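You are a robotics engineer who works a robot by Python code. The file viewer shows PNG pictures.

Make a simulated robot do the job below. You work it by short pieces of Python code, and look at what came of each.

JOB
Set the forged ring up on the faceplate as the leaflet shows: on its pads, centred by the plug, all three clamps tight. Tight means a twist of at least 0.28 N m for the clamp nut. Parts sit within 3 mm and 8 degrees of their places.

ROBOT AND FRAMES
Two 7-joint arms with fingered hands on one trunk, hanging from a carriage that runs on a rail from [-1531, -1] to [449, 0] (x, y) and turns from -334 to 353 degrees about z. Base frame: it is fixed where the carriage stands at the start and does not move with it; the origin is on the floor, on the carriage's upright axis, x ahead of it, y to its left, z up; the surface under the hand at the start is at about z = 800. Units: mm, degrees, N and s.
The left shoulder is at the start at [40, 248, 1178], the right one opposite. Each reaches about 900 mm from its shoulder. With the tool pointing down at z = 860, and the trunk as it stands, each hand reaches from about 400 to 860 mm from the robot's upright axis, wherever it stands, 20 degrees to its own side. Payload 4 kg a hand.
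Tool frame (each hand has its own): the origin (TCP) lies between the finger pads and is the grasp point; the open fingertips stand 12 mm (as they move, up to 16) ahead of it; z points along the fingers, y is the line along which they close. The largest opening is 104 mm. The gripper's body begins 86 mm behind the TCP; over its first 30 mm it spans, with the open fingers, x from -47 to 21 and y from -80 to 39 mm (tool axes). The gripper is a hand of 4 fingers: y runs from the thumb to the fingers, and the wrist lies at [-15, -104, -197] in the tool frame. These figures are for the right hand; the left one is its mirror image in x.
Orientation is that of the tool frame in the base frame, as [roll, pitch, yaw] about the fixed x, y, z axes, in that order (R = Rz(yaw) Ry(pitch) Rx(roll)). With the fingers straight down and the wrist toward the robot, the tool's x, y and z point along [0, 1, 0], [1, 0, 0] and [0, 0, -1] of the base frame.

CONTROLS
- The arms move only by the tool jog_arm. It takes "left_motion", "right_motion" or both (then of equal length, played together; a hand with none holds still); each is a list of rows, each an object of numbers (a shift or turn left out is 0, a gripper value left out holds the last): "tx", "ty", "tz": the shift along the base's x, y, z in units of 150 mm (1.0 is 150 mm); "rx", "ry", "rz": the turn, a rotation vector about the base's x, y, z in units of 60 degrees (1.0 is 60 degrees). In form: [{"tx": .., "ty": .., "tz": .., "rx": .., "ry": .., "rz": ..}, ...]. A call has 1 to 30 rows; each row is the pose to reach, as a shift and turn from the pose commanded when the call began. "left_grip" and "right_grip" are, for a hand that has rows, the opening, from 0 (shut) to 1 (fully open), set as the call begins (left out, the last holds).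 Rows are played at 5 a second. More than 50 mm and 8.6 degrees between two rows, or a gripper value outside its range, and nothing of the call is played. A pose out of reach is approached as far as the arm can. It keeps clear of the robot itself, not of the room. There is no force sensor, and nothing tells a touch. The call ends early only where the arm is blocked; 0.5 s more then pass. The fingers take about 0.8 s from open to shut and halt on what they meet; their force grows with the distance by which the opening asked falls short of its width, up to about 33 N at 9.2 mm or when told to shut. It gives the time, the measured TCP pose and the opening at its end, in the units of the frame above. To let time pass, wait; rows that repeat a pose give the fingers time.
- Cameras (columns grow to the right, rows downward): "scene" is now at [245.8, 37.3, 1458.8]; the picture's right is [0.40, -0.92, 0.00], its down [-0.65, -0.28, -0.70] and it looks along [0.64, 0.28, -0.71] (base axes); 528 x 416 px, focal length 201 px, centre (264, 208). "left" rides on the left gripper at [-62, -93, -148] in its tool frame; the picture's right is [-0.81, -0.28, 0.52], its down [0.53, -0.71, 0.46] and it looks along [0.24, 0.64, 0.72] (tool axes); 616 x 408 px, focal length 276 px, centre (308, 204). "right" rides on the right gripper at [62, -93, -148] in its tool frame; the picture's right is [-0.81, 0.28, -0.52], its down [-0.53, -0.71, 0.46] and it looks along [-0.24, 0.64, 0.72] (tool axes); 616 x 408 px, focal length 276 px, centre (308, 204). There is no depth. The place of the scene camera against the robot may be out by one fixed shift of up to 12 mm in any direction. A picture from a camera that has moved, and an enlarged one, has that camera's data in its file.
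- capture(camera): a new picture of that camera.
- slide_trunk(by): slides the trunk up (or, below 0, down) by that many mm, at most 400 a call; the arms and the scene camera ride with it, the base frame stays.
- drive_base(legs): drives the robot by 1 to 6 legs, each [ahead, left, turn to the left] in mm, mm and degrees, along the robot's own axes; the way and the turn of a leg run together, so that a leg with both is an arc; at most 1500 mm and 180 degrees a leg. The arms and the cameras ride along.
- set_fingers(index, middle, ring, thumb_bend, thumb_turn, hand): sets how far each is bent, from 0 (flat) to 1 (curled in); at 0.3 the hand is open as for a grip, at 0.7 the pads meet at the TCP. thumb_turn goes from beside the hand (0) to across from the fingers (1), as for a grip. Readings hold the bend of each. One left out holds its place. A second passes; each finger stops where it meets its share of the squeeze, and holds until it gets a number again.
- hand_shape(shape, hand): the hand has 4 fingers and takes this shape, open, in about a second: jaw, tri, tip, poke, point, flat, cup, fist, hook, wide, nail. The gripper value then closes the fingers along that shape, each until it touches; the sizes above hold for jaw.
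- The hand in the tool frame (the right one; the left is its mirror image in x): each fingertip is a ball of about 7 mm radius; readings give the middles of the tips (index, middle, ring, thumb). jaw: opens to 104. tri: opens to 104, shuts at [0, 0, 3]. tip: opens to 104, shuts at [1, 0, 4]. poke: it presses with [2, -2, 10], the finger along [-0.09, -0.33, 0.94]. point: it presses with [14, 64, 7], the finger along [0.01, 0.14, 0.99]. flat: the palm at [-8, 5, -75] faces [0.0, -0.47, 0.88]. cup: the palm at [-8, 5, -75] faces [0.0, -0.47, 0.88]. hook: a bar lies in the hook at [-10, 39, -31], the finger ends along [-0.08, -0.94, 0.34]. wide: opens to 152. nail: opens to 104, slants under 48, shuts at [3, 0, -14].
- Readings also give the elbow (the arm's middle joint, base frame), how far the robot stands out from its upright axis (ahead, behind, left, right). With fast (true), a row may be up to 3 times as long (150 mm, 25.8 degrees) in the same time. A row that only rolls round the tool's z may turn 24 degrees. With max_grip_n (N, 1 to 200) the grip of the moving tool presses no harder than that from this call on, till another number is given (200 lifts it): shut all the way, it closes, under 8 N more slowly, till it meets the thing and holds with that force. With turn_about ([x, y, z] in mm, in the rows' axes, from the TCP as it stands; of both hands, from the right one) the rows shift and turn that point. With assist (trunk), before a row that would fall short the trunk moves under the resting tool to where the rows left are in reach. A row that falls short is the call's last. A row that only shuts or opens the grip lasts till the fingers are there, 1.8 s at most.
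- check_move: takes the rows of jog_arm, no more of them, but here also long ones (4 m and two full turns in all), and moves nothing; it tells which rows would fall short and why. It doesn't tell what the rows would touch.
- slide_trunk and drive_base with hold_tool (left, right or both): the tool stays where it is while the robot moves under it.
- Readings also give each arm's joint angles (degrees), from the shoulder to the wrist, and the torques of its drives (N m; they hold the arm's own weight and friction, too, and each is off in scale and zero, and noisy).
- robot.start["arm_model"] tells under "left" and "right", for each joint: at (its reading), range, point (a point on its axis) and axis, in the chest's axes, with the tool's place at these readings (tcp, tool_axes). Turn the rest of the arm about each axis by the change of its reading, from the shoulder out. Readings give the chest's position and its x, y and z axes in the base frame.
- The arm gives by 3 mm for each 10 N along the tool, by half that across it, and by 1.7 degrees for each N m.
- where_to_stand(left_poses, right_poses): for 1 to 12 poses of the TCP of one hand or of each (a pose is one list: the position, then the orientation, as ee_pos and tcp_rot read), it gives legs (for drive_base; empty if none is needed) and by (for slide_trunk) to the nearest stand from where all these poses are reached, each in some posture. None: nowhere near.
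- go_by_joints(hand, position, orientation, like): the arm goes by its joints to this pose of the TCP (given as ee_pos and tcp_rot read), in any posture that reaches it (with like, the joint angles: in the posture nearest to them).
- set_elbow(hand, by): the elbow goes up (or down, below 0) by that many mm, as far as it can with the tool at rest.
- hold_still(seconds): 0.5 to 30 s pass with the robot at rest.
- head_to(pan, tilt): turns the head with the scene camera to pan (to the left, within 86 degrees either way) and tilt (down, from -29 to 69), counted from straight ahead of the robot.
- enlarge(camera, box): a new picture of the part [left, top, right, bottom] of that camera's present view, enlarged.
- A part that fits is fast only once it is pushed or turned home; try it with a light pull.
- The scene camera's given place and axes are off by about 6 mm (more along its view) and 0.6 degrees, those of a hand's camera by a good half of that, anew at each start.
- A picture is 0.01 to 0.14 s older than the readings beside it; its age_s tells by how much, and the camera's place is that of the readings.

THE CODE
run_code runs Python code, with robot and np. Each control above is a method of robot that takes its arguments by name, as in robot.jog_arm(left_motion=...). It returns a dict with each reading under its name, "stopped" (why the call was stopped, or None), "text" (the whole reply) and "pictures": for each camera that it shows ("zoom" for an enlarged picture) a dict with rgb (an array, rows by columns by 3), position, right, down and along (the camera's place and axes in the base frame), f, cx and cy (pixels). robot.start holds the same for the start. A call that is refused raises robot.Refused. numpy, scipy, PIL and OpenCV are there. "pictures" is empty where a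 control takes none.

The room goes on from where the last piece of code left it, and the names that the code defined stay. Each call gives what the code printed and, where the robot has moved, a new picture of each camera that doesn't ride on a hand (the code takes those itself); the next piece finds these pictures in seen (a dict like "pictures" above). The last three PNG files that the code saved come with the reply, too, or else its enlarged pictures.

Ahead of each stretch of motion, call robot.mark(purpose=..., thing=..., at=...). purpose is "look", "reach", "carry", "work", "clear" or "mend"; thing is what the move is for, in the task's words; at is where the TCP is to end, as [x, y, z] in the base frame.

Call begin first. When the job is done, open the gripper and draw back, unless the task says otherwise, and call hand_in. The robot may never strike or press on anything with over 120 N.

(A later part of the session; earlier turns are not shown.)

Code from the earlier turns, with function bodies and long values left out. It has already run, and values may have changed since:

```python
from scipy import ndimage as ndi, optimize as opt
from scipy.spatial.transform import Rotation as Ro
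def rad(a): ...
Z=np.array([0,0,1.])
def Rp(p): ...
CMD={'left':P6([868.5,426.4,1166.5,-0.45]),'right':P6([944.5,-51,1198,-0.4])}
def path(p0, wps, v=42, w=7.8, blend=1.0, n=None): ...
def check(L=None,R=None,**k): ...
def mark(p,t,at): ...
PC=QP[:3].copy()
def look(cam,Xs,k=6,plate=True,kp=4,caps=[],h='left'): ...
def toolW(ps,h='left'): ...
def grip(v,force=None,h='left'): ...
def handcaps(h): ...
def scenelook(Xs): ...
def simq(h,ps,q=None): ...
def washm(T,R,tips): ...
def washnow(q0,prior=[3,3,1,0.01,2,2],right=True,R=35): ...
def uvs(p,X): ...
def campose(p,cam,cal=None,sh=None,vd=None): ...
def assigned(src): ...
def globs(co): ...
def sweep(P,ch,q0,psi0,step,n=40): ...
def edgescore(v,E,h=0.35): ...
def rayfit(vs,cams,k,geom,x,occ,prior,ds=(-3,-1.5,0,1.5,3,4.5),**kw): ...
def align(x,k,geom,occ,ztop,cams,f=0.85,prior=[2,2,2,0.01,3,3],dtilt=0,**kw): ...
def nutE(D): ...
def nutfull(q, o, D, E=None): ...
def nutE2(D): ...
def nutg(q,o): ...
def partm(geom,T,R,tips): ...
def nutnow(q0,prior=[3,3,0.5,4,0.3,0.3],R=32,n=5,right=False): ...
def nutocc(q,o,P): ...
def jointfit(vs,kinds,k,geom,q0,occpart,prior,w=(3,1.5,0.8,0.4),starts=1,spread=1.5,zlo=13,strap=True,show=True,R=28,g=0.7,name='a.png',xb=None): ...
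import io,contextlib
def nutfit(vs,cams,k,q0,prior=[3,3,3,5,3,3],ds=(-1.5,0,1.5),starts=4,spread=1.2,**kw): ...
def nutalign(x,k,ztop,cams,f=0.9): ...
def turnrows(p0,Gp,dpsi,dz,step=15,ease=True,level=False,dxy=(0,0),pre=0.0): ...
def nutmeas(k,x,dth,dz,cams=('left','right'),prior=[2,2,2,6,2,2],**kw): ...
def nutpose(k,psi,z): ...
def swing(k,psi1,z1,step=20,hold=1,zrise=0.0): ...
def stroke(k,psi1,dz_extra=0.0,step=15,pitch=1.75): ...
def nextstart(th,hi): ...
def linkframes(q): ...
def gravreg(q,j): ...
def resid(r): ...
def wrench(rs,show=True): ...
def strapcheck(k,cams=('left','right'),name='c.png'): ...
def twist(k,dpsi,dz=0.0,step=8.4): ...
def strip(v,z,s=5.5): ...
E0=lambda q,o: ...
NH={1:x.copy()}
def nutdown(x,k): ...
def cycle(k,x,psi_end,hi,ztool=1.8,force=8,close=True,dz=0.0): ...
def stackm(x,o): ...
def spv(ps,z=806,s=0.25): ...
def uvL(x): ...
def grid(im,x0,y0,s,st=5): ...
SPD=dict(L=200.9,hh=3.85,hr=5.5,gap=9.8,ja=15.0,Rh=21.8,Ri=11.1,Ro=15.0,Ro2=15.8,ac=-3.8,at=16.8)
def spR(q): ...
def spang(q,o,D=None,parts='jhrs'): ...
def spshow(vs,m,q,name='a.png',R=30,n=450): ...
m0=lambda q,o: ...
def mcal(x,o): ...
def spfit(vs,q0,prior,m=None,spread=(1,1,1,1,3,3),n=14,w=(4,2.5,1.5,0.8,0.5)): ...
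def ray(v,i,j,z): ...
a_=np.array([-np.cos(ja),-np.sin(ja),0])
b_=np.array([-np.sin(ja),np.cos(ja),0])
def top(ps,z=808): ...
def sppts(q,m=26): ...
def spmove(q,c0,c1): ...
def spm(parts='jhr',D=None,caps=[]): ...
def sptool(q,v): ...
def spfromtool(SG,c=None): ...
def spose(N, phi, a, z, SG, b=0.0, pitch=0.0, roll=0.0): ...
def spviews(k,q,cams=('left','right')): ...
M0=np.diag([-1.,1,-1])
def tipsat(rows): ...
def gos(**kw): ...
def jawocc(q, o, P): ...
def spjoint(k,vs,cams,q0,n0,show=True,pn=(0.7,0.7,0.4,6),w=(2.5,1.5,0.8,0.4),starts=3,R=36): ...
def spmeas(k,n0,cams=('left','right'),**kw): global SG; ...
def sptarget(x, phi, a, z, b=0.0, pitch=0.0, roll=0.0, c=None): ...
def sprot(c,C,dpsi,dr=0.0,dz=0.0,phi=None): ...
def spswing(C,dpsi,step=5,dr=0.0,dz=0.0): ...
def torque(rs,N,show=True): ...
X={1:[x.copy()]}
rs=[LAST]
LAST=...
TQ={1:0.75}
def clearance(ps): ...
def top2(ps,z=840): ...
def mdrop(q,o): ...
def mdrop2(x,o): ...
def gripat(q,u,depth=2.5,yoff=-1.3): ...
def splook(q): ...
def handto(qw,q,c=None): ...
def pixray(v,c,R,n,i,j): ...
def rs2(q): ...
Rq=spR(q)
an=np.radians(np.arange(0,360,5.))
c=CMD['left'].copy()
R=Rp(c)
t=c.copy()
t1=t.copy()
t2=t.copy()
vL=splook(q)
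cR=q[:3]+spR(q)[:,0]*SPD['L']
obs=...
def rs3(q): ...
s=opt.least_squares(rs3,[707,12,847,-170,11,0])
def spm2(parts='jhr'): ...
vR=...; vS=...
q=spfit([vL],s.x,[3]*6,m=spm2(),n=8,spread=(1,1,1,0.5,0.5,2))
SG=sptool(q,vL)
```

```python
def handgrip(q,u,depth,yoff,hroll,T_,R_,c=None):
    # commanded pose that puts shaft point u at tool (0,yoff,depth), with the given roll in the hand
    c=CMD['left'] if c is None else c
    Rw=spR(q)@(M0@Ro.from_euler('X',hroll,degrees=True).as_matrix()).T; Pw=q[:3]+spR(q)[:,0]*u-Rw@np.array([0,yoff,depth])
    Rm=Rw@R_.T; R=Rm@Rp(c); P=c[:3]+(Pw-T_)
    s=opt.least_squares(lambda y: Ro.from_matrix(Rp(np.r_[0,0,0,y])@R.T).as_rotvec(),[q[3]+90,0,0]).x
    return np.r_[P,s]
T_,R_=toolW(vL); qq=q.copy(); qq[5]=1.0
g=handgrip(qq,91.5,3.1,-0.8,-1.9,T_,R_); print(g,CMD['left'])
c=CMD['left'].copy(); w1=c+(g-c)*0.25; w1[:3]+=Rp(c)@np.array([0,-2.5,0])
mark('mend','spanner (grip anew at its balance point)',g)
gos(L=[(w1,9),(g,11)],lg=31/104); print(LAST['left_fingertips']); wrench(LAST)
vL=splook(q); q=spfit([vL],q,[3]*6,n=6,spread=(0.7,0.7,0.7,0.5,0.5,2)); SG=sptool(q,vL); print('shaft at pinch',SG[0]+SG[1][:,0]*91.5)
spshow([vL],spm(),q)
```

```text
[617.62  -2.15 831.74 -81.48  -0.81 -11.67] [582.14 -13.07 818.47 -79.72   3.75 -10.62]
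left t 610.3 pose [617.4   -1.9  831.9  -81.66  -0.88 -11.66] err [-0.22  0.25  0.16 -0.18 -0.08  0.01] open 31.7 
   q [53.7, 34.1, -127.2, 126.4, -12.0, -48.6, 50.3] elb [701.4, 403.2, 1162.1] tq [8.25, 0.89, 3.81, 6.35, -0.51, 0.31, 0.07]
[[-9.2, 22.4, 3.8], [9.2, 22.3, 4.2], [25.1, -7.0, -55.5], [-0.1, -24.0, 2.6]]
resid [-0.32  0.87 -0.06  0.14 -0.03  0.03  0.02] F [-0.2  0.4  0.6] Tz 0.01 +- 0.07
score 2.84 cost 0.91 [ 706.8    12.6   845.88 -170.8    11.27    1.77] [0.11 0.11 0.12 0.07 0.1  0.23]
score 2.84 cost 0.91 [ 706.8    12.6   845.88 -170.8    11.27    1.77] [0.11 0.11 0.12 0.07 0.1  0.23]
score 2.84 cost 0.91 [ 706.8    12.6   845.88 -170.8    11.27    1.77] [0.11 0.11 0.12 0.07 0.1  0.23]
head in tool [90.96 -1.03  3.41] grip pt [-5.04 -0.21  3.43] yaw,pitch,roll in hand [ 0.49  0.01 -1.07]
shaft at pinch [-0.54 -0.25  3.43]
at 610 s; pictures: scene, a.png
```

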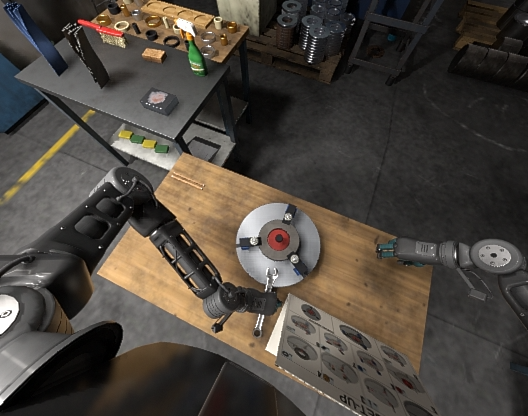

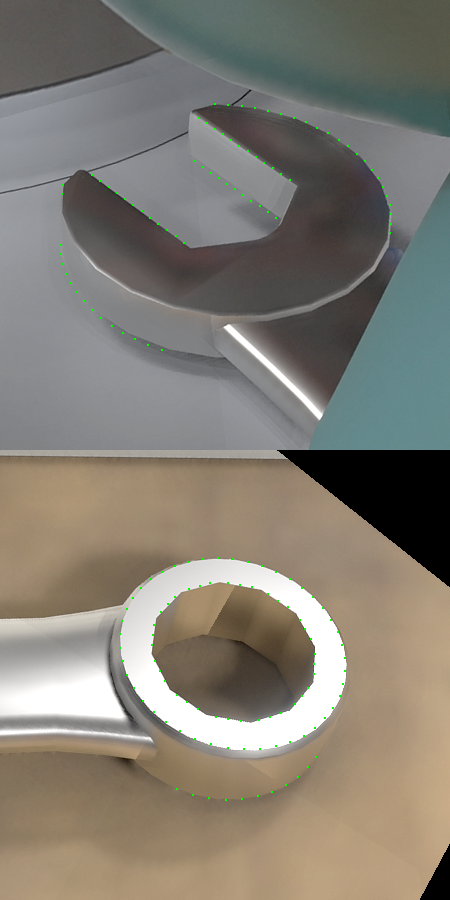

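```python
grip(0,11); wrench(LAST)
vL=splook(q); q=spfit([vL],q,[3]*6,n=4,spread=(0.7,0.7,0.7,0.5,0.5,2)); SG=sptool(q,vL); hz=SG[0]+SG[1][:,0]*91.5; print('shaft at pinch',hz)
assert 2.5<hz[2]<4.3
c=CMD['left'].copy(); t=c.copy(); t[2]+=22; t[5]=-3
gos(L=np.array([c+(t-c)*f for f in(0.1,0.3,0.55,0.8,1)])); print(LAST['left_fingertips']); wrench(LAST)
q=spfromtool(SG); vL=splook(q); q=spfit([vL],q,[3]*6,n=5,spread=(0.7,0.7,0.7,0.5,0.7,2)); SG=sptool(q,vL); print('shaft at pinch',SG[0]+SG[1][:,0]*91.5)
spshow([vL],spm(),q)
```

```text
left t 611.8 pose [617.2   -2.3  831.6  -81.66  -0.88 -11.66] err [-0.42 -0.15 -0.14 -0.18 -0.08  0.01] open 16.2 
   q [53.6, 34.0, -127.2, 126.3, -12.0, -48.6, 50.4] elb [701.4, 403.2, 1162.1] tq [8.75, 0.56, 3.77, 6.13, -0.47, 0.21, 0.05]
[[-8.6, 12.4, 3.8], [9.0, 12.9, 3.6], [25.4, -6.9, -60.2], [-0.9, -17.0, 2.4]]
resid [ 0.19  0.55 -0.1  -0.08  0.01 -0.07 -0.  ] F [0.1 0.6 0.3] Tz 0.01 +- 0.07
score 2.87 cost 0.83 [ 705.83   16.    845.79 -170.41   11.26    1.97] [0.11 0.11 0.11 0.07 0.09 0.22]
score 2.87 cost 0.83 [ 705.83   16.    845.79 -170.41   11.26    1.97] [0.11 0.11 0.11 0.07 0.09 0.22]
score 2.87 cost 0.83 [ 705.83   16.    845.79 -170.41   11.26    1.97] [0.11 0.11 0.11 0.07 0.09 0.22]
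head in tool [90.85 -4.75  2.92] grip pt [-5.14 -3.33  3.01] yaw,pitch,roll in hand [ 0.85  0.05 -0.95]
shaft at pinch [-0.64 -3.39  3.01]
left t 613.2 pose [617.6   -2.6  853.5  -81.63  -0.98  -2.97] err [-0.02 -0.45 -0.24 -0.16 -0.17  0.03] open 14.6 
   q [61.2, 34.4, -127.4, 129.1, 1.6, -42.9, 50.4] elb [723.7, 409.4, 1187.8] tq [10.26, 0.73, 4.99, 6.64, -0.36, 0.57, 0.01]
[[-7.9, 12.5, 3.4], [9.0, 12.9, 3.6], [24.9, -5.2, -65.4], [-0.9, -17.0, 2.4]]
resid [ 0.59  0.74  0.55  0.88 -0.05  0.15 -0.05] F [-0.   1.4  3.5] Tz -0.07 +- 0.07
score 2.62 cost 0.78 [ 707.56   15.49  854.5  -170.74    3.19   -0.16] [0.1  0.11 0.13 0.07 0.1  0.22]
score 2.62 cost 0.78 [ 707.56   15.49  854.5  -170.74    3.19   -0.16] [0.1  0.11 0.13 0.07 0.1  0.22]
score 2.62 cost 0.78 [ 707.56   15.49  854.5  -170.74    3.19   -0.16] [0.1  0.11 0.13 0.07 0.1  0.22]
head in tool [91.12 -4.59  2.66] grip pt [-4.87 -3.48  3.53] yaw,pitch,roll in hand [ 0.66  0.52 -1.66]
shaft at pinch [-0.37 -3.54  3.49]
at 613 s; pictures: scene, a.png
```

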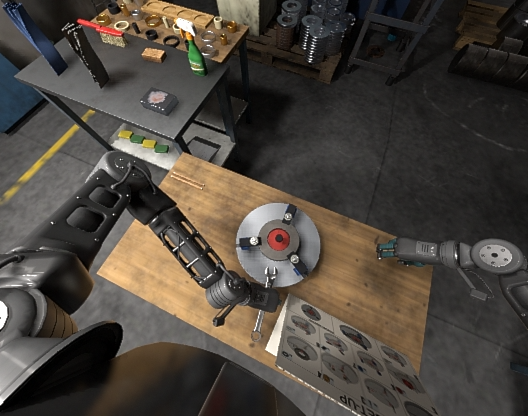

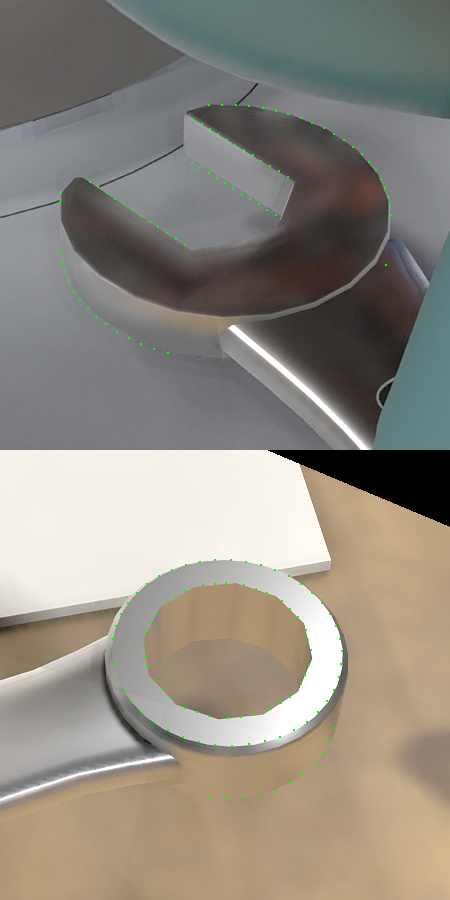

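```python
k=2; NH[2][3]=-217.3; PHI=NH[2][3]-105.24+300
c=CMD['left'].copy()
pre=spose(NH[k],PHI,28,897.5+5,SG); print(pre)
w1=np.r_[624,0,918,-78,0,0]; w1[4:]=spose(NH[k],-168,0,900,SG)[4:]
w2=np.r_[745,-8,930,-32,0,0]; w2[4:]=spose(NH[k],-122,0,900,SG)[4:]
w3=pre.copy(); w3[2]=928
ps=path(c,[(w1,24),(w2,38),(w3,38),(pre,14)],w=8.3)
clearance(ps); r=check(L=ps)
eng=np.array([spose(NH[k],PHI,a,897.2,SG) for a in(28,18,8)]+[spose(NH[k],f,8,897.2,SG) for f in np.arange(PHI-8,PHI-100,-16)])
r=check(L=np.vstack([ps[1::2],ps[-1:],eng]))
```

```text
[888.88 -74.24 906.09  66.79   1.33  -1.12]
[618.  -2. 860. -81.  -1.  -3.] d nut 76 zmin 844 stand 999
[620.  -1. 877. -80.  -1.  -2.] d nut 77 zmin 863 stand 999
[623.  -1. 900. -79.  -1.  -1.] d nut 79 zmin 888 stand 999
[633.  -1. 915. -75.  -1.  -0.] d nut 81 zmin 905 stand 999
[651.  -2. 921. -68.  -1.  -0.] d nut 72 zmin 910 stand 999
[673.  -3. 923. -59.  -1.  -0.] d nut 56 zmin 913 stand -31
[694.  -5. 925. -51.  -1.  -1.] d nut 44 zmin 915 stand 1
[716.  -6. 927. -43.  -1.  -1.] d nut 37 zmin 917 stand 36
[736.  -8. 929. -35.  -1.  -1.] d nut 34 zmin 919 stand 71
[752. -12. 930. -27.  -1.  -1.] d nut 32 zmin 920 stand 102
[765. -17. 930. -18.  -1.  -1.] d nut 21 zmin 920 stand 131
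[777. -23. 930. -10.  -0.  -1.] d nut 6 zmin 920 stand 160
[789. -28. 929.  -2.  -0.  -1.] d nut 9 zmin 919 stand 189
[800. -34. 929.   6.  -0.  -1.] d nut 22 zmin 919 stand 206
[812. -39. 929.  14.   0.  -1.] d nut 32 zmin 919 stand 220
[824. -45. 929.  22.   0.  -1.] d nut 39 zmin 919 stand 232
[836. -50. 929.  31.   0.  -1.] d nut 43 zmin 918 stand 240
[848. -56. 929.  39.   1.  -1.] d nut 42 zmin 918 stand 248
[860. -61. 928.  47.   1.  -1.] d nut 37 zmin 918 stand 253
[872. -66. 928.  55.   1.  -1.] d nut 28 zmin 918 stand 251
[883. -71. 927.  63.   1.  -1.] d nut 16 zmin 917 stand 241
[888. -74. 919.  66.   1.  -1.] d nut 10 zmin 910 stand 228
[889. -74. 910.  67.   1.  -1.] d nut 10 zmin 900 stand 219
[889. -74. 906.  67.   1.  -1.] d nut 10 zmin 896 stand 217
{'left': 24} every row is in reach
left fingertips at the last pose, as now bent (base frame): [[901.0, -66.0, 902.0], [886.0, -59.0, 902.0], [863.0, -71.0, 972.0], [882.0, -90.0, 902.0]]
{'left': 22} every row is in reach
left fingertips at the last pose, as now bent (base frame): [[755.0, -146.0, 897.0], [761.0, -130.0, 897.0], [749.0, -107.0, 966.0], [730.0, -128.0, 897.0]]
at 613 s; pictures: scene
```

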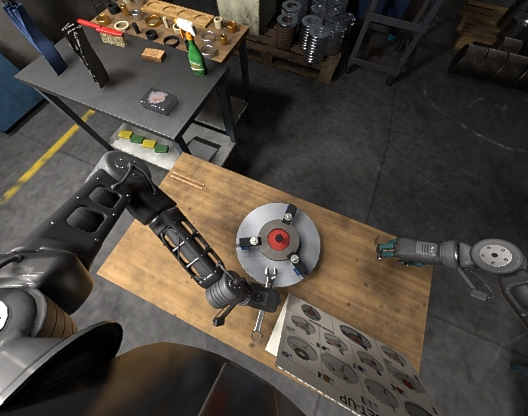

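```python
w1=np.r_[626,3,919,-80,0,0]; w1[4:]=spose(NH[k],-170,0,900,SG)[4:]
w2=np.r_[735,14,929,-58,0,0]; w2[4:]=spose(NH[k],-148,0,900,SG)[4:]
ps=path(c,[(w1,24),(w2,36),(w3,38),(pre,14)],w=8.3)
clearance(ps[3:13]); print(len(ps)); r=check(L=ps); assert 'every row is in reach' in r['text']
dmin=999
for p in ps:
    q_=spfromtool(SG,p); E=q_[:3]+spR(q_)[:,0]*200
    xs=671-(E[2]-6-800)*151/262
    dmin=min(dmin,np.hypot(max(E[0]-xs,0),max(E[1]+63,0))-16)
print('ring end to stand',dmin); assert dmin>20
mark('carry','spanner (to clamp nut 2)',pre)
gos(L=ps); print(LAST['left_fingertips']); wrench(LAST)
x=spmeas(2,NH[2],starts=4); print('shaft at pinch',SG[0]+SG[1][:,0]*SG[0][0])
```

```text
[638.   4. 916. -78.  -1.  -0.] d nut 78 zmin 905 stand 999
[667.   7. 923. -72.  -1.   0.] d nut 67 zmin 913 stand 999
[702.  11. 926. -65.  -1.  -0.] d nut 56 zmin 916 stand 999
[729.  12. 928. -57.  -1.  -0.] d nut 56 zmin 919 stand 31
[745.   8. 929. -50.  -1.  -0.] d nut 56 zmin 919 stand 57
[755.   2. 929. -41.  -1.  -0.] d nut 46 zmin 919 stand 79
[765.  -3. 929. -33.  -1.  -0.] d nut 31 zmin 919 stand 102
[775.  -9. 929. -25.  -0.  -0.] d nut 16 zmin 919 stand 127
[785. -15. 929. -17.  -0.  -0.] d nut 2 zmin 918 stand 153
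[795. -21. 929.  -9.  -0.  -0.] d nut 13 zmin 918 stand 180
25
{'left': 25} every row is in reach
left fingertips at the last pose, as now bent (base frame): [[901.0, -66.0, 902.0], [886.0, -59.0, 902.0], [863.0, -71.0, 972.0], [882.0, -90.0, 902.0]]
ring end to stand 13.139489634281738
Traceback (most recent call last):
  File "code310", line 10, in <module>
    print('ring end to stand',dmin); assert dmin>20
                                            ^^^^^^^
AssertionError
at 613 s; pictures: scene
```

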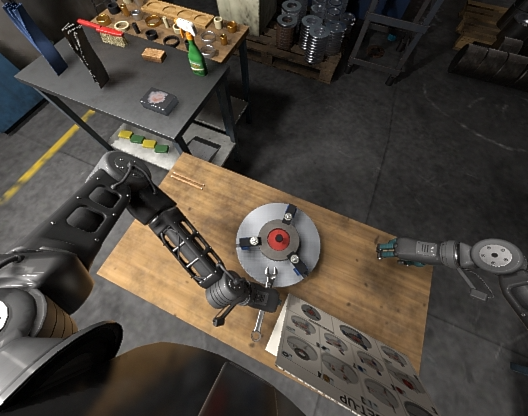

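```python
w1=np.r_[628,8,919,-81,0,0]; w1[4:]=spose(NH[k],-171,0,900,SG)[4:]
w2=np.r_[742,20,929,-64,0,0]; w2[4:]=spose(NH[k],-154,0,900,SG)[4:]
ps=path(c,[(w1,24),(w2,38),(w3,38),(pre,14)],w=8.4)
r=check(L=ps); assert 'every row is in reach' in r['text']
dmin=999
for p in ps:
    q_=spfromtool(SG,p); E=q_[:3]+spR(q_)[:,0]*200
    xs=671-(E[2]-6-800)*151/262
    dmin=min(dmin,np.hypot(max(E[0]-xs,0),max(E[1]+63,0))-16)
print('ring end to stand',dmin); assert dmin>20
mark('carry','spanner (to clamp nut 2)',pre)
gos(L=ps); print(LAST['left_fingertips']); wrench(LAST)
x=spmeas(2,NH[2],starts=4); print('shaft at pinch',SG[0]+SG[1][:,0]*SG[0][0])
```

```text
{'left': 25} every row is in reach
left fingertips at the last pose, as now bent (base frame): [[901.0, -66.0, 902.0], [886.0, -59.0, 902.0], [863.0, -71.0, 972.0], [882.0, -90.0, 902.0]]
ring end to stand 26.193636945356012
left t 618.6 pose [889.4  -73.9  905.5   66.71   1.23  -1.18] err [ 0.52  0.34 -0.59 -0.09 -0.1  -0.07] open 14.0 
   q [57.0, -8.3, -92.0, 68.9, 36.4, -113.6, 144.7] elb [749.0, 168.1, 1169.6] tq [16.02, -5.13, 6.31, 3.81, -0.54, -0.59, 0.09]
[[-7.9, 12.5, 3.4], [9.3, 12.8, 5.0], [24.7, -4.7, -66.2], [-0.9, -17.0, 2.4]]
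resid [ 0.59  0.32  0.48  0.49 -0.09 -0.05  0.03] F [ 0.1 -0.2  1.3] Tz 0.02 +- 0.07
score -1.61 cost 0.81 spanner [805.13 -41.52 898.35 -21.97  -2.12  -1.46] nut [ 775.23  -39.07  901.17 -216.86] washer [775.48 -39.02] offs [-0.1 -0.2 -0.3  0.4 -0.1 -0.1]
  nut in jaw a 29.88 b -1.20  jaw bottom 894.45  jaw-nut angle 0.1
head in tool [91.15 -5.04  6.34] grip pt [-4.8  -2.98  4.04] yaw,pitch,roll in hand [ 1.23 -1.37 -3.11]
shaft at pinch [ 0.05 -3.08  4.16]
at 619 s; pictures: scene, a.png
```

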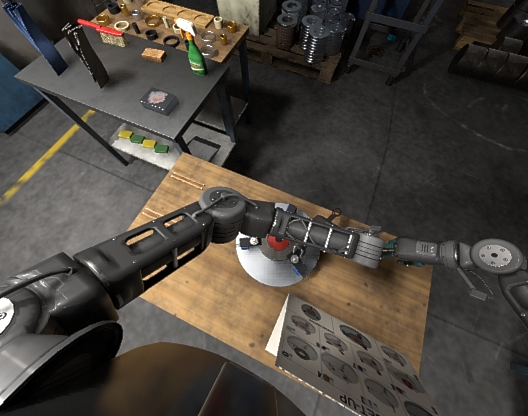

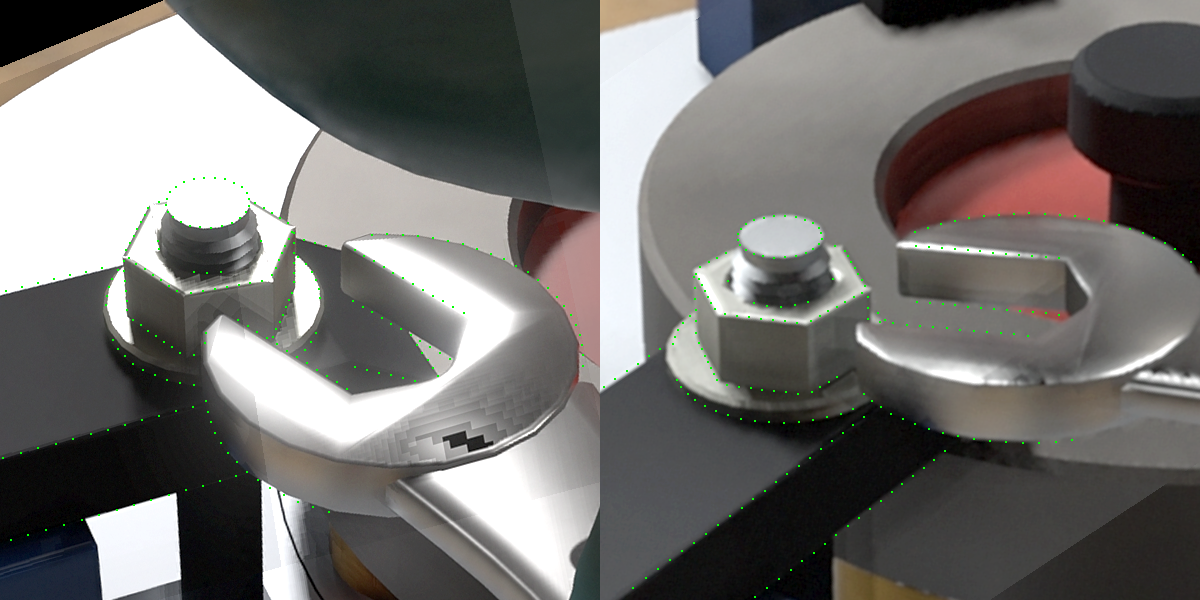

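```python
X[2]=[x.copy()]
ph=x[3]-((x[3]+105.24-x[9]+30)%60-30)
t1=sptarget(x,ph,26,897.8,pitch=0.3); t2=sptarget(x,ph,7.5,897.6,pitch=0.3)
print(t1,t2)
mark('work','clamp nut 2 (slide the spanner on)',t2)
ps=np.array([CMD['left']+(t1-CMD['left'])*0.6,t1]+[t1+(t2-t1)*f for f in(0.2,0.5,0.8,1)])
r=check(L=ps); assert 'every row is in reach' in r['text']
gos(L=ps); print(LAST['left_fingertips']); wrench(LAST)
x=spmeas(2,x[6:10]); print('shaft at pinch',SG[0]+SG[1][:,0]*SG[0][0])
```

```text
[884.9  -75.29 901.62  66.64   3.6    0.58] [866.54 -73.08 901.52  66.64   3.6    0.58]
{'left': 6} every row is in reach
left fingertips at the last pose, as now bent (base frame): [[879.0, -64.0, 898.0], [863.0, -58.0, 897.0], [843.0, -71.0, 968.0], [860.0, -89.0, 897.0]]
left t 620.2 pose [867.1  -70.7  900.7   66.65   3.65   0.39] err [ 0.56  2.38 -0.82  0.01  0.05 -0.19] open 14.0 
   q [57.1, -9.2, -94.7, 69.6, 39.3, -115.7, 146.5] elb [746.3, 163.5, 1168.4] tq [15.87, -6.42, 6.55, 2.7, -0.42, -0.79, 0.02]
[[-7.9, 12.5, 3.4], [9.3, 12.8, 5.0], [24.7, -4.7, -66.2], [-0.9, -17.0, 2.4]]
resid [ 0.89 -0.85  0.69 -0.47 -0.02 -0.18 -0.04] F [-0.1  0.   1.9] Tz -0.01 +- 0.07
score -1.60 cost 0.73 spanner [782.49 -39.61 897.65 -21.71   0.21   0.02] nut [ 775.32  -38.89  901.03 -216.16] washer [775.37 -39.7 ] offs [-0.  -0.7  0.1  0.2  0.1 -0.3]
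  nut in jaw a 7.22 b -0.09  jaw bottom 893.75  jaw-nut angle -0.3
head in tool [91.22 -6.06  5.97] grip pt [-4.71 -3.32  3.7 ] yaw,pitch,roll in hand [ 1.64 -1.35 -3.36]
shaft at pinch [ 0.06 -3.46  3.82]
at 620 s; pictures: scene, a.png
```

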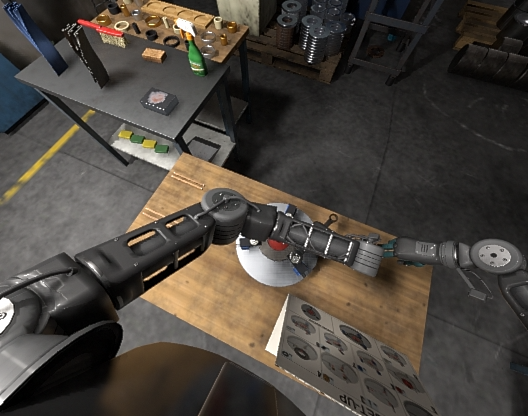

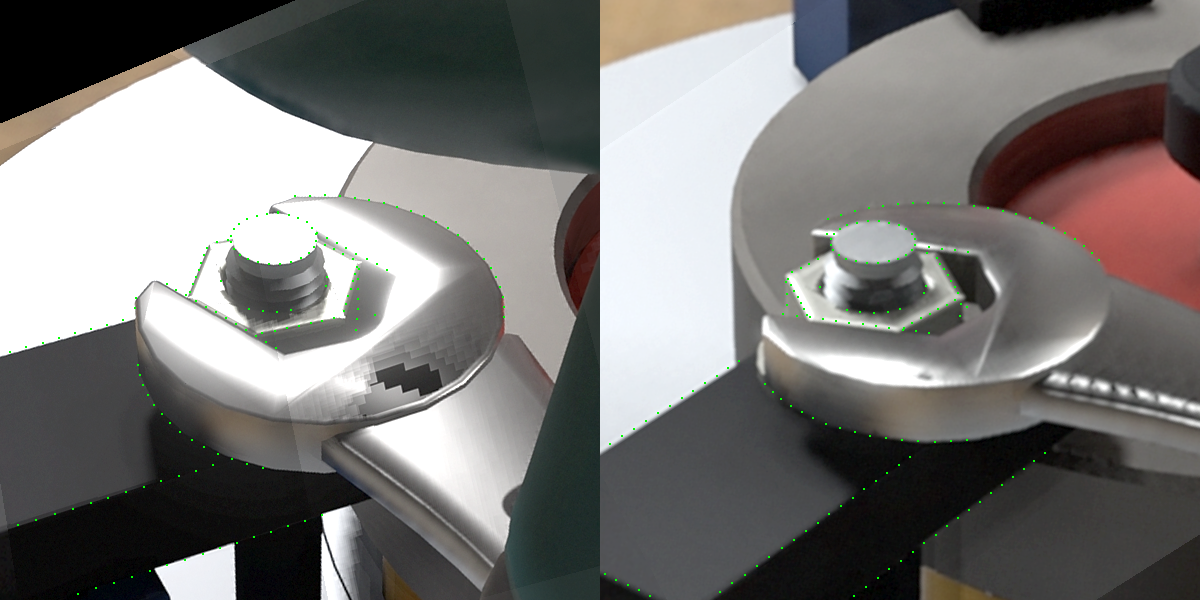

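```python
X[2].append(x.copy())
T_,R_=toolW(spmeas.vs[0]); nt=R_.T@(x[6:9]+x[12:15]-T_); print('nut in tool',nt,(CMD['left'][:3]+Rp(CMD['left'])@nt)[:2],x[6:8],T_-np.array(LAST['left_ee_pos']))
Cc=x[6:8]+np.array([0.0,-0.3])
mark('work','clamp nut 2 (tighten with the spanner)',sprot(CMD['left'],Cc,-60))
def tighten(Cc,N,maxang,goal=0.5,first=15):
    tot=0; tq=0; out=[]
    while tot<maxang-1:
        d=first if tq<0.17 else (10 if tq<0.33 else 6); d=min(d,maxang-tot)
        ps=spswing(Cc,-d,step=7.6)
        gos(L=ps,quiet=True); tot+=d
        print(tot,'t',LAST['time_s'],'open',LAST['left_opening'],(np.array(LAST['left_ee_pos'])-CMD['left'][:3]).round(1),LAST['left_fingertips'][:2],LAST['left_fingertips'][3],end=' ')
        tq=torque(LAST,N); out.append((tot,tq))
        if tq>goal or LAST['left_opening']<11: break
    return tot,out
tot,o=tighten(Cc,x[6:8],45)
n0=x[6:10].copy(); n0[3]-=tot-2
x=spmeas(2,n0); X[2].append(x.copy()); print('shaft at pinch',SG[0]+SG[1][:,0]*SG[0][0])
```

```text
nut in tool [98.19 -8.04  2.66] [773.19 -41.46] [775.32 -38.89] [ 1.57 -0.44  0.68]
15 t 621.3 open 14.8 [ 0.1 -0.2 -0.4] [[-7.9, 12.5, 3.4], [9.8, 13.6, 4.2]] [-0.1, -17.0, 2.5] F tang(cw) 2.2  out -2.1  up 2.7  Tz 0.09  ->  F*L 0.22 N m
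25 t 622.3 open 14.8 [ 0.  -0.6  0.5] [[-7.9, 12.5, 3.4], [9.8, 13.6, 4.2]] [-0.1, -17.0, 2.5] F tang(cw) 2.2  out -1.8  up 1.5  Tz -0.01  ->  F*L 0.22 N m
35 t 623.3 open 14.9 [2.2 0.3 0.3] [[-9.4, 12.8, 4.1], [9.8, 13.6, 4.2]] [-0.1, -17.0, 2.5] F tang(cw) 2.5  out -1.7  up 1.3  Tz -0.07  ->  F*L 0.24 N m
45 t 624.2 open 15.0 [ 1.4  0.5 -0.4] [[-8.6, 14.0, 4.0], [9.8, 13.6, 4.2]] [0.0, -15.7, 2.4] F tang(cw) 3.4  out -1.1  up 1.6  Tz -0.01  ->  F*L 0.34 N m
score -2.25 cost 0.73 spanner [779.86 -44.23 898.24 -65.91   0.1   -0.48] nut [ 775.61  -38.92  900.92 -259.2 ] washer [775.37 -39.7 ] offs [ 0.2 -0.3 -0.1 -0.2  0.2 -0.3]
  nut in jaw a 6.82 b 0.06  jaw bottom 894.34  jaw-nut angle -1.5
head in tool [90.96 -6.59  6.  ] grip pt [-4.92 -2.65  3.43] yaw,pitch,roll in hand [ 2.36 -1.53 -3.94]
shaft at pinch [ 0.11 -2.86  3.57]
at 624 s; pictures: scene, a.png
```

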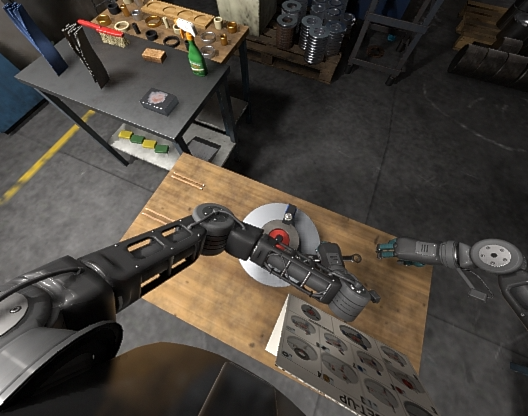

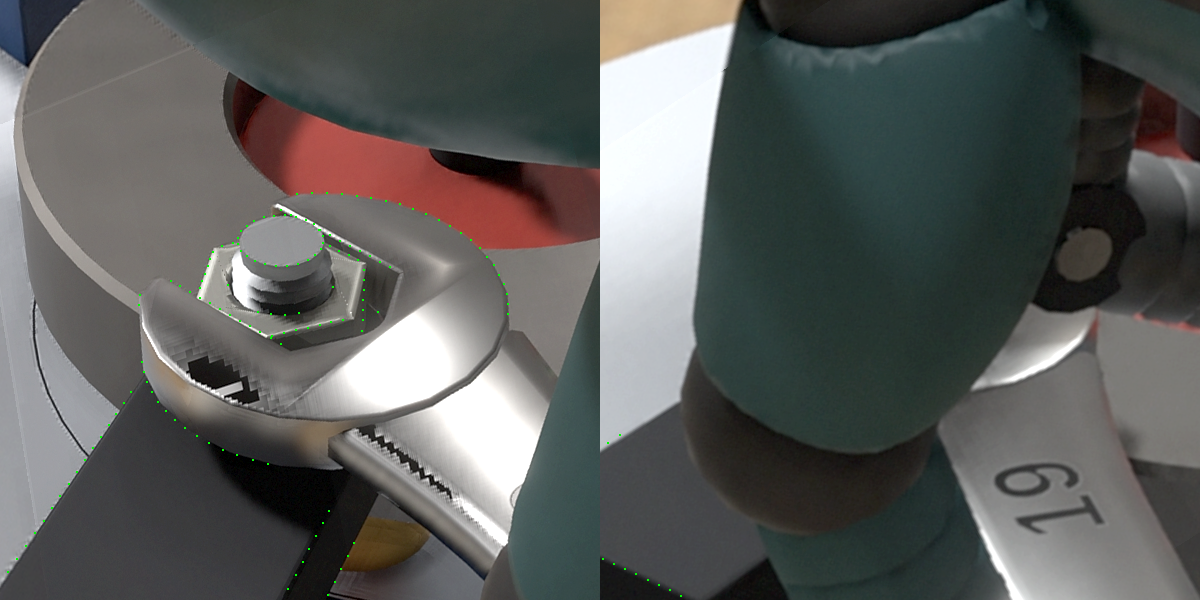

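```python
def tighten(Cc,N,maxang,goal=0.55,tq=0.0):
    tot=0; out=[]
    while tot<maxang-1:
        d=20 if tq<0.2 else (14 if tq<0.36 else 8); d=min(d,maxang-tot)
        ps=spswing(Cc,-d,step=7.6)
        gos(L=ps,quiet=True); tot+=d
        print(tot,'t',LAST['time_s'],'open',LAST['left_opening'],(np.array(LAST['left_ee_pos'])-CMD['left'][:3]).round(1),LAST['left_fingertips'][:2],LAST['left_fingertips'][3],end=' ')
        tq=torque(LAST,N); out.append((tot,tq))
        if tq>goal or LAST['left_opening']<11: break
    return tot,out
r=check(L=spswing(Cc,-50,step=8)); assert 'every row is in reach' in r['text']
tot,o=tighten(Cc,x[6:8],50,tq=0.34)
wrench(LAST)
n0=x[6:10].copy(); n0[3]-=tot-2
x=spmeas(2,n0,cams=('left',)); X[2].append(x.copy()); print('shaft at pinch',SG[0]+SG[1][:,0]*SG[0][0])
```

```text
{'left': 8} every row is in reach
left fingertips at the last pose, as now bent (base frame): [[742.0, -142.0, 898.0], [749.0, -126.0, 898.0], [738.0, -104.0, 968.0], [720.0, -120.0, 899.0]]
14 t 625.3 open 13.4 [0.8 0.2 1.3] [[-9.2, 13.7, 5.1], [9.2, 14.6, 5.5]] [-0.5, -16.7, 2.5] F tang(cw) 4.9  out -0.3  up 1.4  Tz -0.00  ->  F*L 0.48 N m
22 t 626.1 open 13.2 [ 4.1 -0.   0.3] [[-9.2, 13.7, 5.1], [9.2, 14.6, 5.5]] [-0.6, -15.8, 3.4] F tang(cw) 6.5  out -1.5  up 1.7  Tz -0.11  ->  F*L 0.64 N m
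resid [-2.31 -2.31 -1.18  1.79  1.21  0.01 -0.21] F [-6.6  1.   1.7] Tz -0.11 +- 0.07
score -1.14 cost 0.52 spanner [778.1  -45.74 898.1  -86.52   0.5   -0.28] nut [ 776.18  -39.1   900.92 -279.06] washer [775.37 -39.7 ] offs [ 0.1 -0.4 -0. ]
  nut in jaw a 6.93 b 0.31  jaw bottom 894.20  jaw-nut angle -2.2
head in tool [90.14 -7.26  5.57] grip pt [-5.68 -1.57  4.28] yaw,pitch,roll in hand [ 3.4  -0.77 -3.73]
shaft at pinch [ 0.17 -1.92  4.36]
at 626 s; pictures: scene, a.png
```

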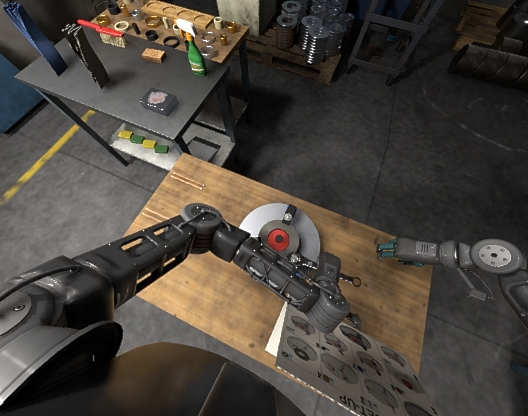

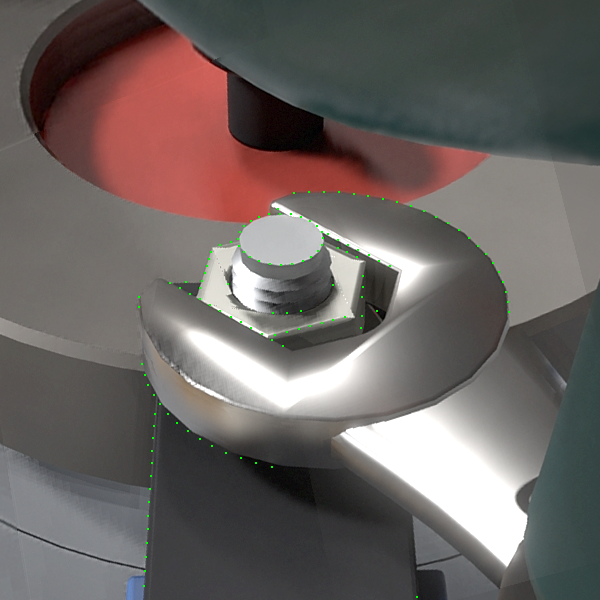

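```python
TQ[2]=0.65
c=CMD['left'].copy()
u=sprot(c,Cc,+4.6); u[:2]+=2.0*rad(u[3])[:2]
mark('clear','clamp nut 2 (slide the spanner off)',u)
gos(L=np.array([c+(u-c)*0.5,u])); print(LAST['left_fingertips']); torque(LAST,x[6:8])
n0=x[6:10].copy(); n0[3]+=1.5
x=spmeas(2,n0,cams=('left',)); print('shaft at pinch',SG[0]+SG[1][:,0]*SG[0][0])
```

```text
left t 627.1 pose [ 788.6  -135.4   900.7     4.05    2.21   -2.95] err [-0.94  0.18 -0.82 -0.2   0.04 -0.03] open 13.8 
   q [43.7, 0.0, -94.9, 96.9, 4.3, -101.0, 97.7] elb [706.8, 215.7, 1102.9] tq [11.96, -5.59, 5.89, 5.12, -0.77, -0.33, -0.01]
[[-8.6, 12.3, 3.9], [8.0, 13.4, 3.7], [24.7, -4.7, -66.2], [0.5, -16.8, 3.2]]
F tang(cw) -0.5  out -1.0  up 0.3  Tz -0.05  ->  F*L -0.05 N m
score -0.88 cost 1.01 spanner [778.41 -45.02 898.16 -83.45   0.98   0.45] nut [ 776.27  -38.88  900.9  -281.31] washer [775.37 -39.7 ] offs [ 0.1 -0.1 -0.5]
  nut in jaw a 6.53 b 0.32  jaw bottom 894.26  jaw-nut angle 3.1
head in tool [91.32 -5.46  5.53] grip pt [-4.6  -1.56  4.18] yaw,pitch,roll in hand [ 2.33 -0.81 -2.81]
shaft at pinch [ 0.08 -1.75  4.25]
at 627 s; pictures: scene, a.png
```

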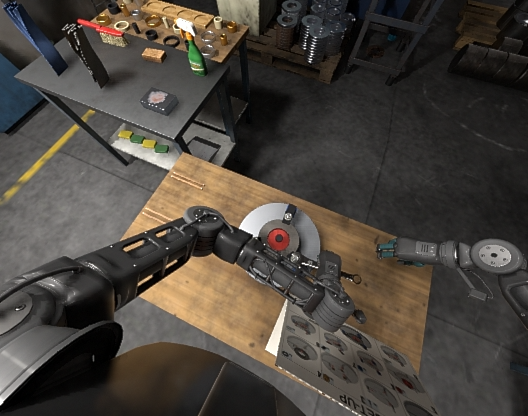

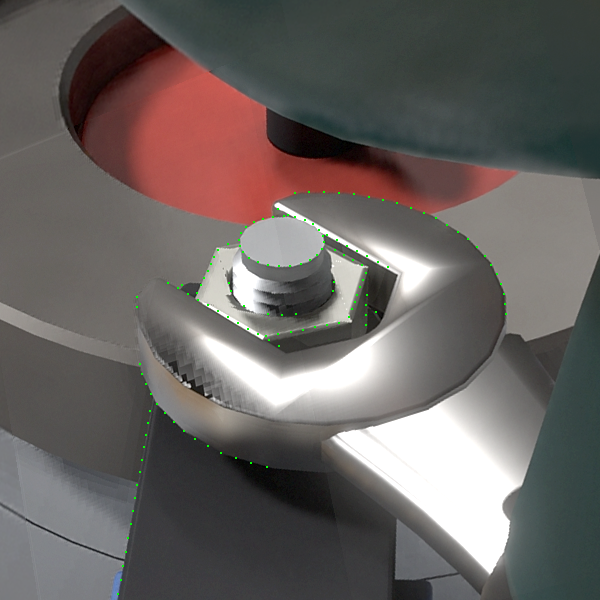

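```python
c=CMD['left'].copy(); out=c.copy(); out[:2]+=22*rad(x[3]+15.24)[:2]; out[2]+=1.5
mark('clear','clamp nut 2 (slide the spanner off)',out)
gos(L=np.array([c+(out-c)*f for f in(0.15,0.45,0.8,1)])); print(LAST['left_fingertips']); wrench(LAST)
n0=x[6:10].copy(); n0[3]=-278
x=spmeas(2,n0,cams=('left',),starts=4); print('shaft at pinch',SG[0]+SG[1][:,0]*SG[0][0])
```

```text
left t 628.3 pose [ 797.7  -156.1   903.9     4.05    2.21   -2.95] err [-0.   -0.09  0.88 -0.2   0.04 -0.03] open 14.6 
   q [41.6, -3.3, -91.9, 92.3, 2.0, -100.1, 94.4] elb [697.9, 195.4, 1100.9] tq [12.28, -8.1, 5.62, 5.72, -0.9, -0.02, 0.12]
[[-8.6, 12.0, 3.1], [9.2, 12.2, 4.5], [24.7, -4.7, -66.2], [-0.5, -17.4, 2.5]]
resid [ 1.   -0.94  0.01  0.2  -0.18  0.05  0.06] F [ 0.1 -0.5  1.2] Tz 0.04 +- 0.07
score -0.85 cost 1.14 spanner [789.13 -62.88 899.93 -84.75   0.88   2.32] nut [ 775.96  -38.87  900.92 -280.55] washer [775.15 -39.17] offs [ 0.2 -0.1 -0.4]
  nut in jaw a 27.10 b -3.91  jaw bottom 896.03  jaw-nut angle 1.0
head in tool [92.69 -3.52  6.13] grip pt [-3.28 -1.76  4.44] yaw,pitch,roll in hand [ 1.05 -1.01 -0.93]
shaft at pinch [ 0.03 -1.82  4.5 ]
at 628 s; pictures: scene, a.png
```

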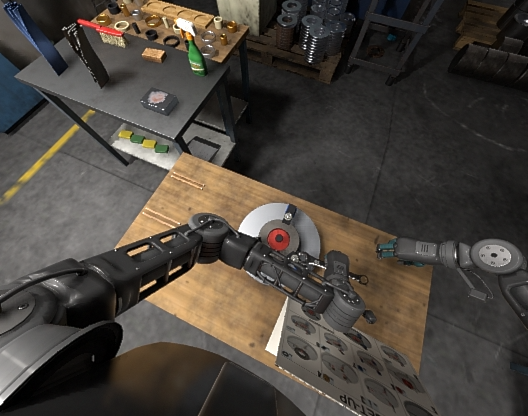

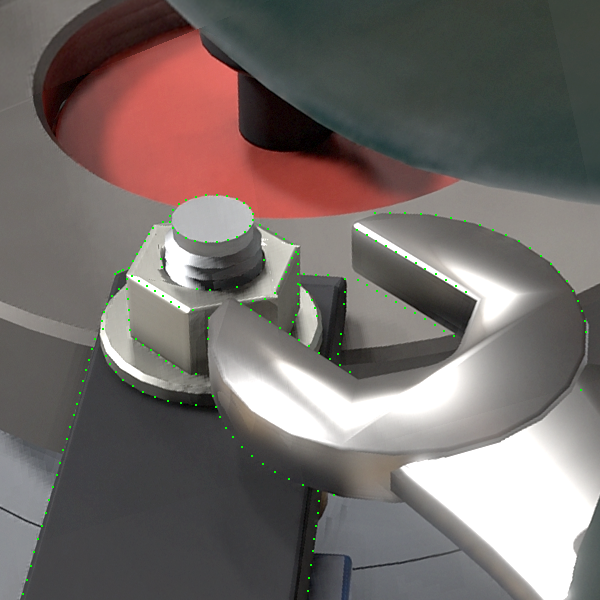

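```python
NH[2][:4]=x[6:10]; X[2].append(x.copy())
vL=spmeas.vs[0]
q=spfit([vL],x[:6]+np.r_[x[12:15],0,0,0],[5]*6,n=10,spread=(0.7,0.7,0.7,0.7,1,3)); SG=sptool(q,vL); print('shaft at pinch',SG[0]+SG[1][:,0]*SG[0][0])
spshow([vL],spm(),q)
k=0; PHI=NH[0][3]-105.24+300; print(PHI)
c=CMD['left'].copy(); pre=spose(NH[k],PHI,28,897.5+5,SG); print(pre)
w1=c.copy(); w1[2]=926; w1[:2]+=[2,-1]
w3=pre.copy(); w3[2]=926
ps=path(c,[(w1,16),(w3,38),(pre,14)],w=8.3)
clearance(ps); r=check(L=ps)
eng=np.array([spose(NH[k],PHI,a,897.6,SG) for a in(28,18,8)]+[spose(NH[k],f,8,897.6,SG) for f in np.arange(PHI-8,PHI-120,-16)])
r=check(L=np.vstack([ps,eng])); print(simq('left',np.vstack([ps,eng]))[::2,:8].round(0))
```

```text
score 2.85 cost 0.72 [788.68 -64.44 900.51 -85.73   1.25   2.14] [0.1  0.09 0.11 0.06 0.09 0.21]
score 2.85 cost 0.72 [788.68 -64.44 900.51 -85.73   1.25   2.14] [0.1  0.09 0.11 0.06 0.09 0.21]
score 2.85 cost 0.72 [788.68 -64.44 900.51 -85.73   1.25   2.14] [0.1  0.09 0.11 0.06 0.09 0.21]
head in tool [91.35 -4.21  5.08] grip pt [-4.64 -4.13  3.91] yaw,pitch,roll in hand [ 0.05 -0.7  -1.09]
shaft at pinch [ 0.01 -4.13  3.96]
-3.50220335430015
[1027.02   42.44  906.54   86.45    1.13    0.63]
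[ 798. -156.  907.    4.    2.   -3.] d nut 12 zmin 894 stand 182
[ 801. -155.  917.    5.    2.   -3.] d nut 13 zmin 905 stand 190
[ 813. -145.  925.    9.    2.   -3.] d nut 16 zmin 913 stand 199
[ 834. -127.  926.   17.    2.   -2.] d nut 26 zmin 915 stand 214
[ 857. -107.  926.   25.    2.   -2.] d nut 41 zmin 915 stand 232
[879. -87. 926.  33.   2.  -2.] d nut 56 zmin 916 stand 256
[902. -68. 926.  41.   2.  -1.] d nut 72 zmin 915 stand 286
[924. -48. 926.  49.   2.  -1.] d nut 59 zmin 915 stand 325
[946. -28. 926.  57.   1.  -1.] d nut 39 zmin 915 stand 382
[969.  -9. 926.  65.   1.  -0.] d nut 21 zmin 915 stand 458
[991.  11. 926.  74.   1.   0.] d nut 7 zmin 915 stand 999
[1013.   30.  925.   81.    1.    0.] d nut 4 zmin 915 stand 999
[1025.   41.  919.   86.    1.    1.] d nut 8 zmin 909 stand 999
[1027.   42.  910.   86.    1.    1.] d nut 10 zmin 900 stand 999
[1027.   42.  907.   86.    1.    1.] d nut 10 zmin 896 stand 999
{'left': 15} every row is in reach
left fingertips at the last pose, as now bent (base frame): [[1037.0, 54.0, 903.0], [1019.0, 56.0, 903.0], [1002.0, 38.0, 973.0], [1026.0, 24.0, 903.0]]
{'left': 25} every row is in reach
left fingertips at the last pose, as now bent (base frame): [[893.0, -71.0, 898.0], [899.0, -54.0, 898.0], [886.0, -34.0, 968.0], [867.0, -53.0, 898.0]]
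[[  42.   -4.  -92.   92.    2. -100.   94.    0.]
 [  43.   -3.  -89.   93.    3. -104.   95.    0.]
 [  42.   -2.  -83.   90.    3. -108.  102.    0.]
 [  42.   -2.  -76.   83.    3. -112.  108.    0.]
 [  44.   -3.  -68.   74.    4. -114.  114.    0.]
 [  47.   -6.  -61.   60.    5. -114.  120.    0.]
 [  52.  -11.  -56.   44.    6. -110.  125.    0.]
 [  53.  -12.  -56.   40.    6. -108.  126.    0.]
 [  51.  -11.  -56.   43.    6. -109.  127.    0.]
 [  48.   -9.  -60.   50.    6. -110.  123.    0.]
 [  45.   -2.  -69.   68.    4. -102.  105.    0.]
 [  44.    8.  -78.   87.    7.  -90.   88.    0.]
 [  46.   20.  -85.  103.   12.  -74.   69.    0.]]
at 628 s; pictures: scene, a.png
```

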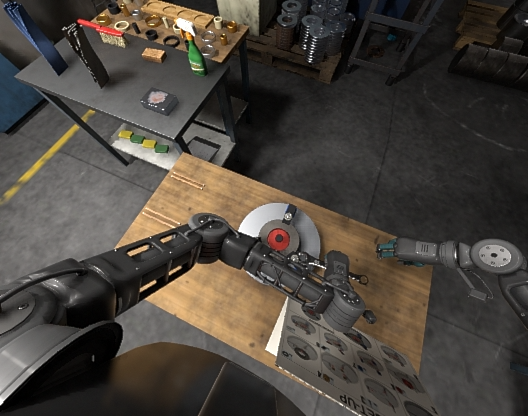

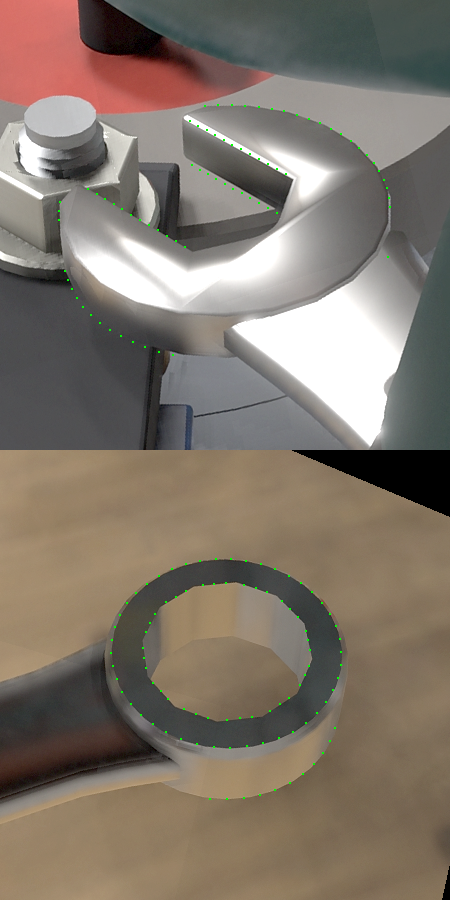

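```python
def spmeas(k,n0,cams=('left','right'),**kw):
    global SG
    q=spfromtool(SG); vs=spviews(k,q,cams); spmeas.vs=vs
    T_,R_=toolW(vs[0]); e=Ro.from_matrix(R_@SG[1]).as_euler('ZYX',degrees=True); e[0]=q[3]+(e[0]-q[3]+180)%360-180; q=np.r_[T_+R_@SG[0],e]
    with contextlib.redirect_stdout(io.StringIO()): q=spfit([vs[0]],q,[4,4,4,4,4,4],n=10,spread=(0.7,0.7,0.7,0.9,1,2.5),w=(4,2.5,1.5,0.8,0.5))
    x=spjoint(k,vs,cams,q,n0,w=(1.8,1.0,0.5),**kw)
    SG=sptool(x[:6]+np.r_[x[12:15],0,0,0],vs[0]); print('shaft at pinch',SG[0]+SG[1][:,0]*SG[0][0]); return x
mark('carry','spanner (to clamp nut 0)',pre)
gos(L=ps); print(LAST['left_fingertips']); wrench(LAST)
x=spmeas(0,NH[0],starts=4)
```

```text
left t 631.6 pose [1025.6    43.2   907.5    86.39    1.14    0.63] err [-1.42  0.76  0.96 -0.06  0.02 -0.  ] open 15.0 
   q [62.3, -6.6, -82.3, 41.6, 37.7, -105.0, 135.8] elb [767.1, 179.2, 1198.4] tq [19.95, -3.32, 4.63, 3.05, -0.64, -0.69, -0.03]
[[-9.5, 13.0, 3.3], [9.2, 12.2, 4.5], [24.7, -4.7, -66.2], [0.4, -16.3, 2.7]]
resid [ 0.47  0.1   0.69  0.42 -0.13 -0.21 -0.09] F [-0.5  0.2  2. ] Tz -0.10 +- 0.07
score -1.79 cost 0.98 spanner [936.34  46.33 899.69  -2.12  -1.58   0.32] nut [ 908.15   38.14  901.27 -200.8 ] washer [907.91  38.02] offs [-0.4 -1.  -0.3  0.3 -0.1 -0.3]
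  nut in jaw a 29.26 b -1.58  jaw bottom 895.79  jaw-nut angle 3.9
head in tool [90.99 -5.95  7.4 ] grip pt [-4.92 -3.7   3.84] yaw,pitch,roll in hand [ 1.34 -2.13 -1.09]
shaft at pinch [ 0.09 -3.82  4.02]
at 632 s; pictures: scene, a.png
```

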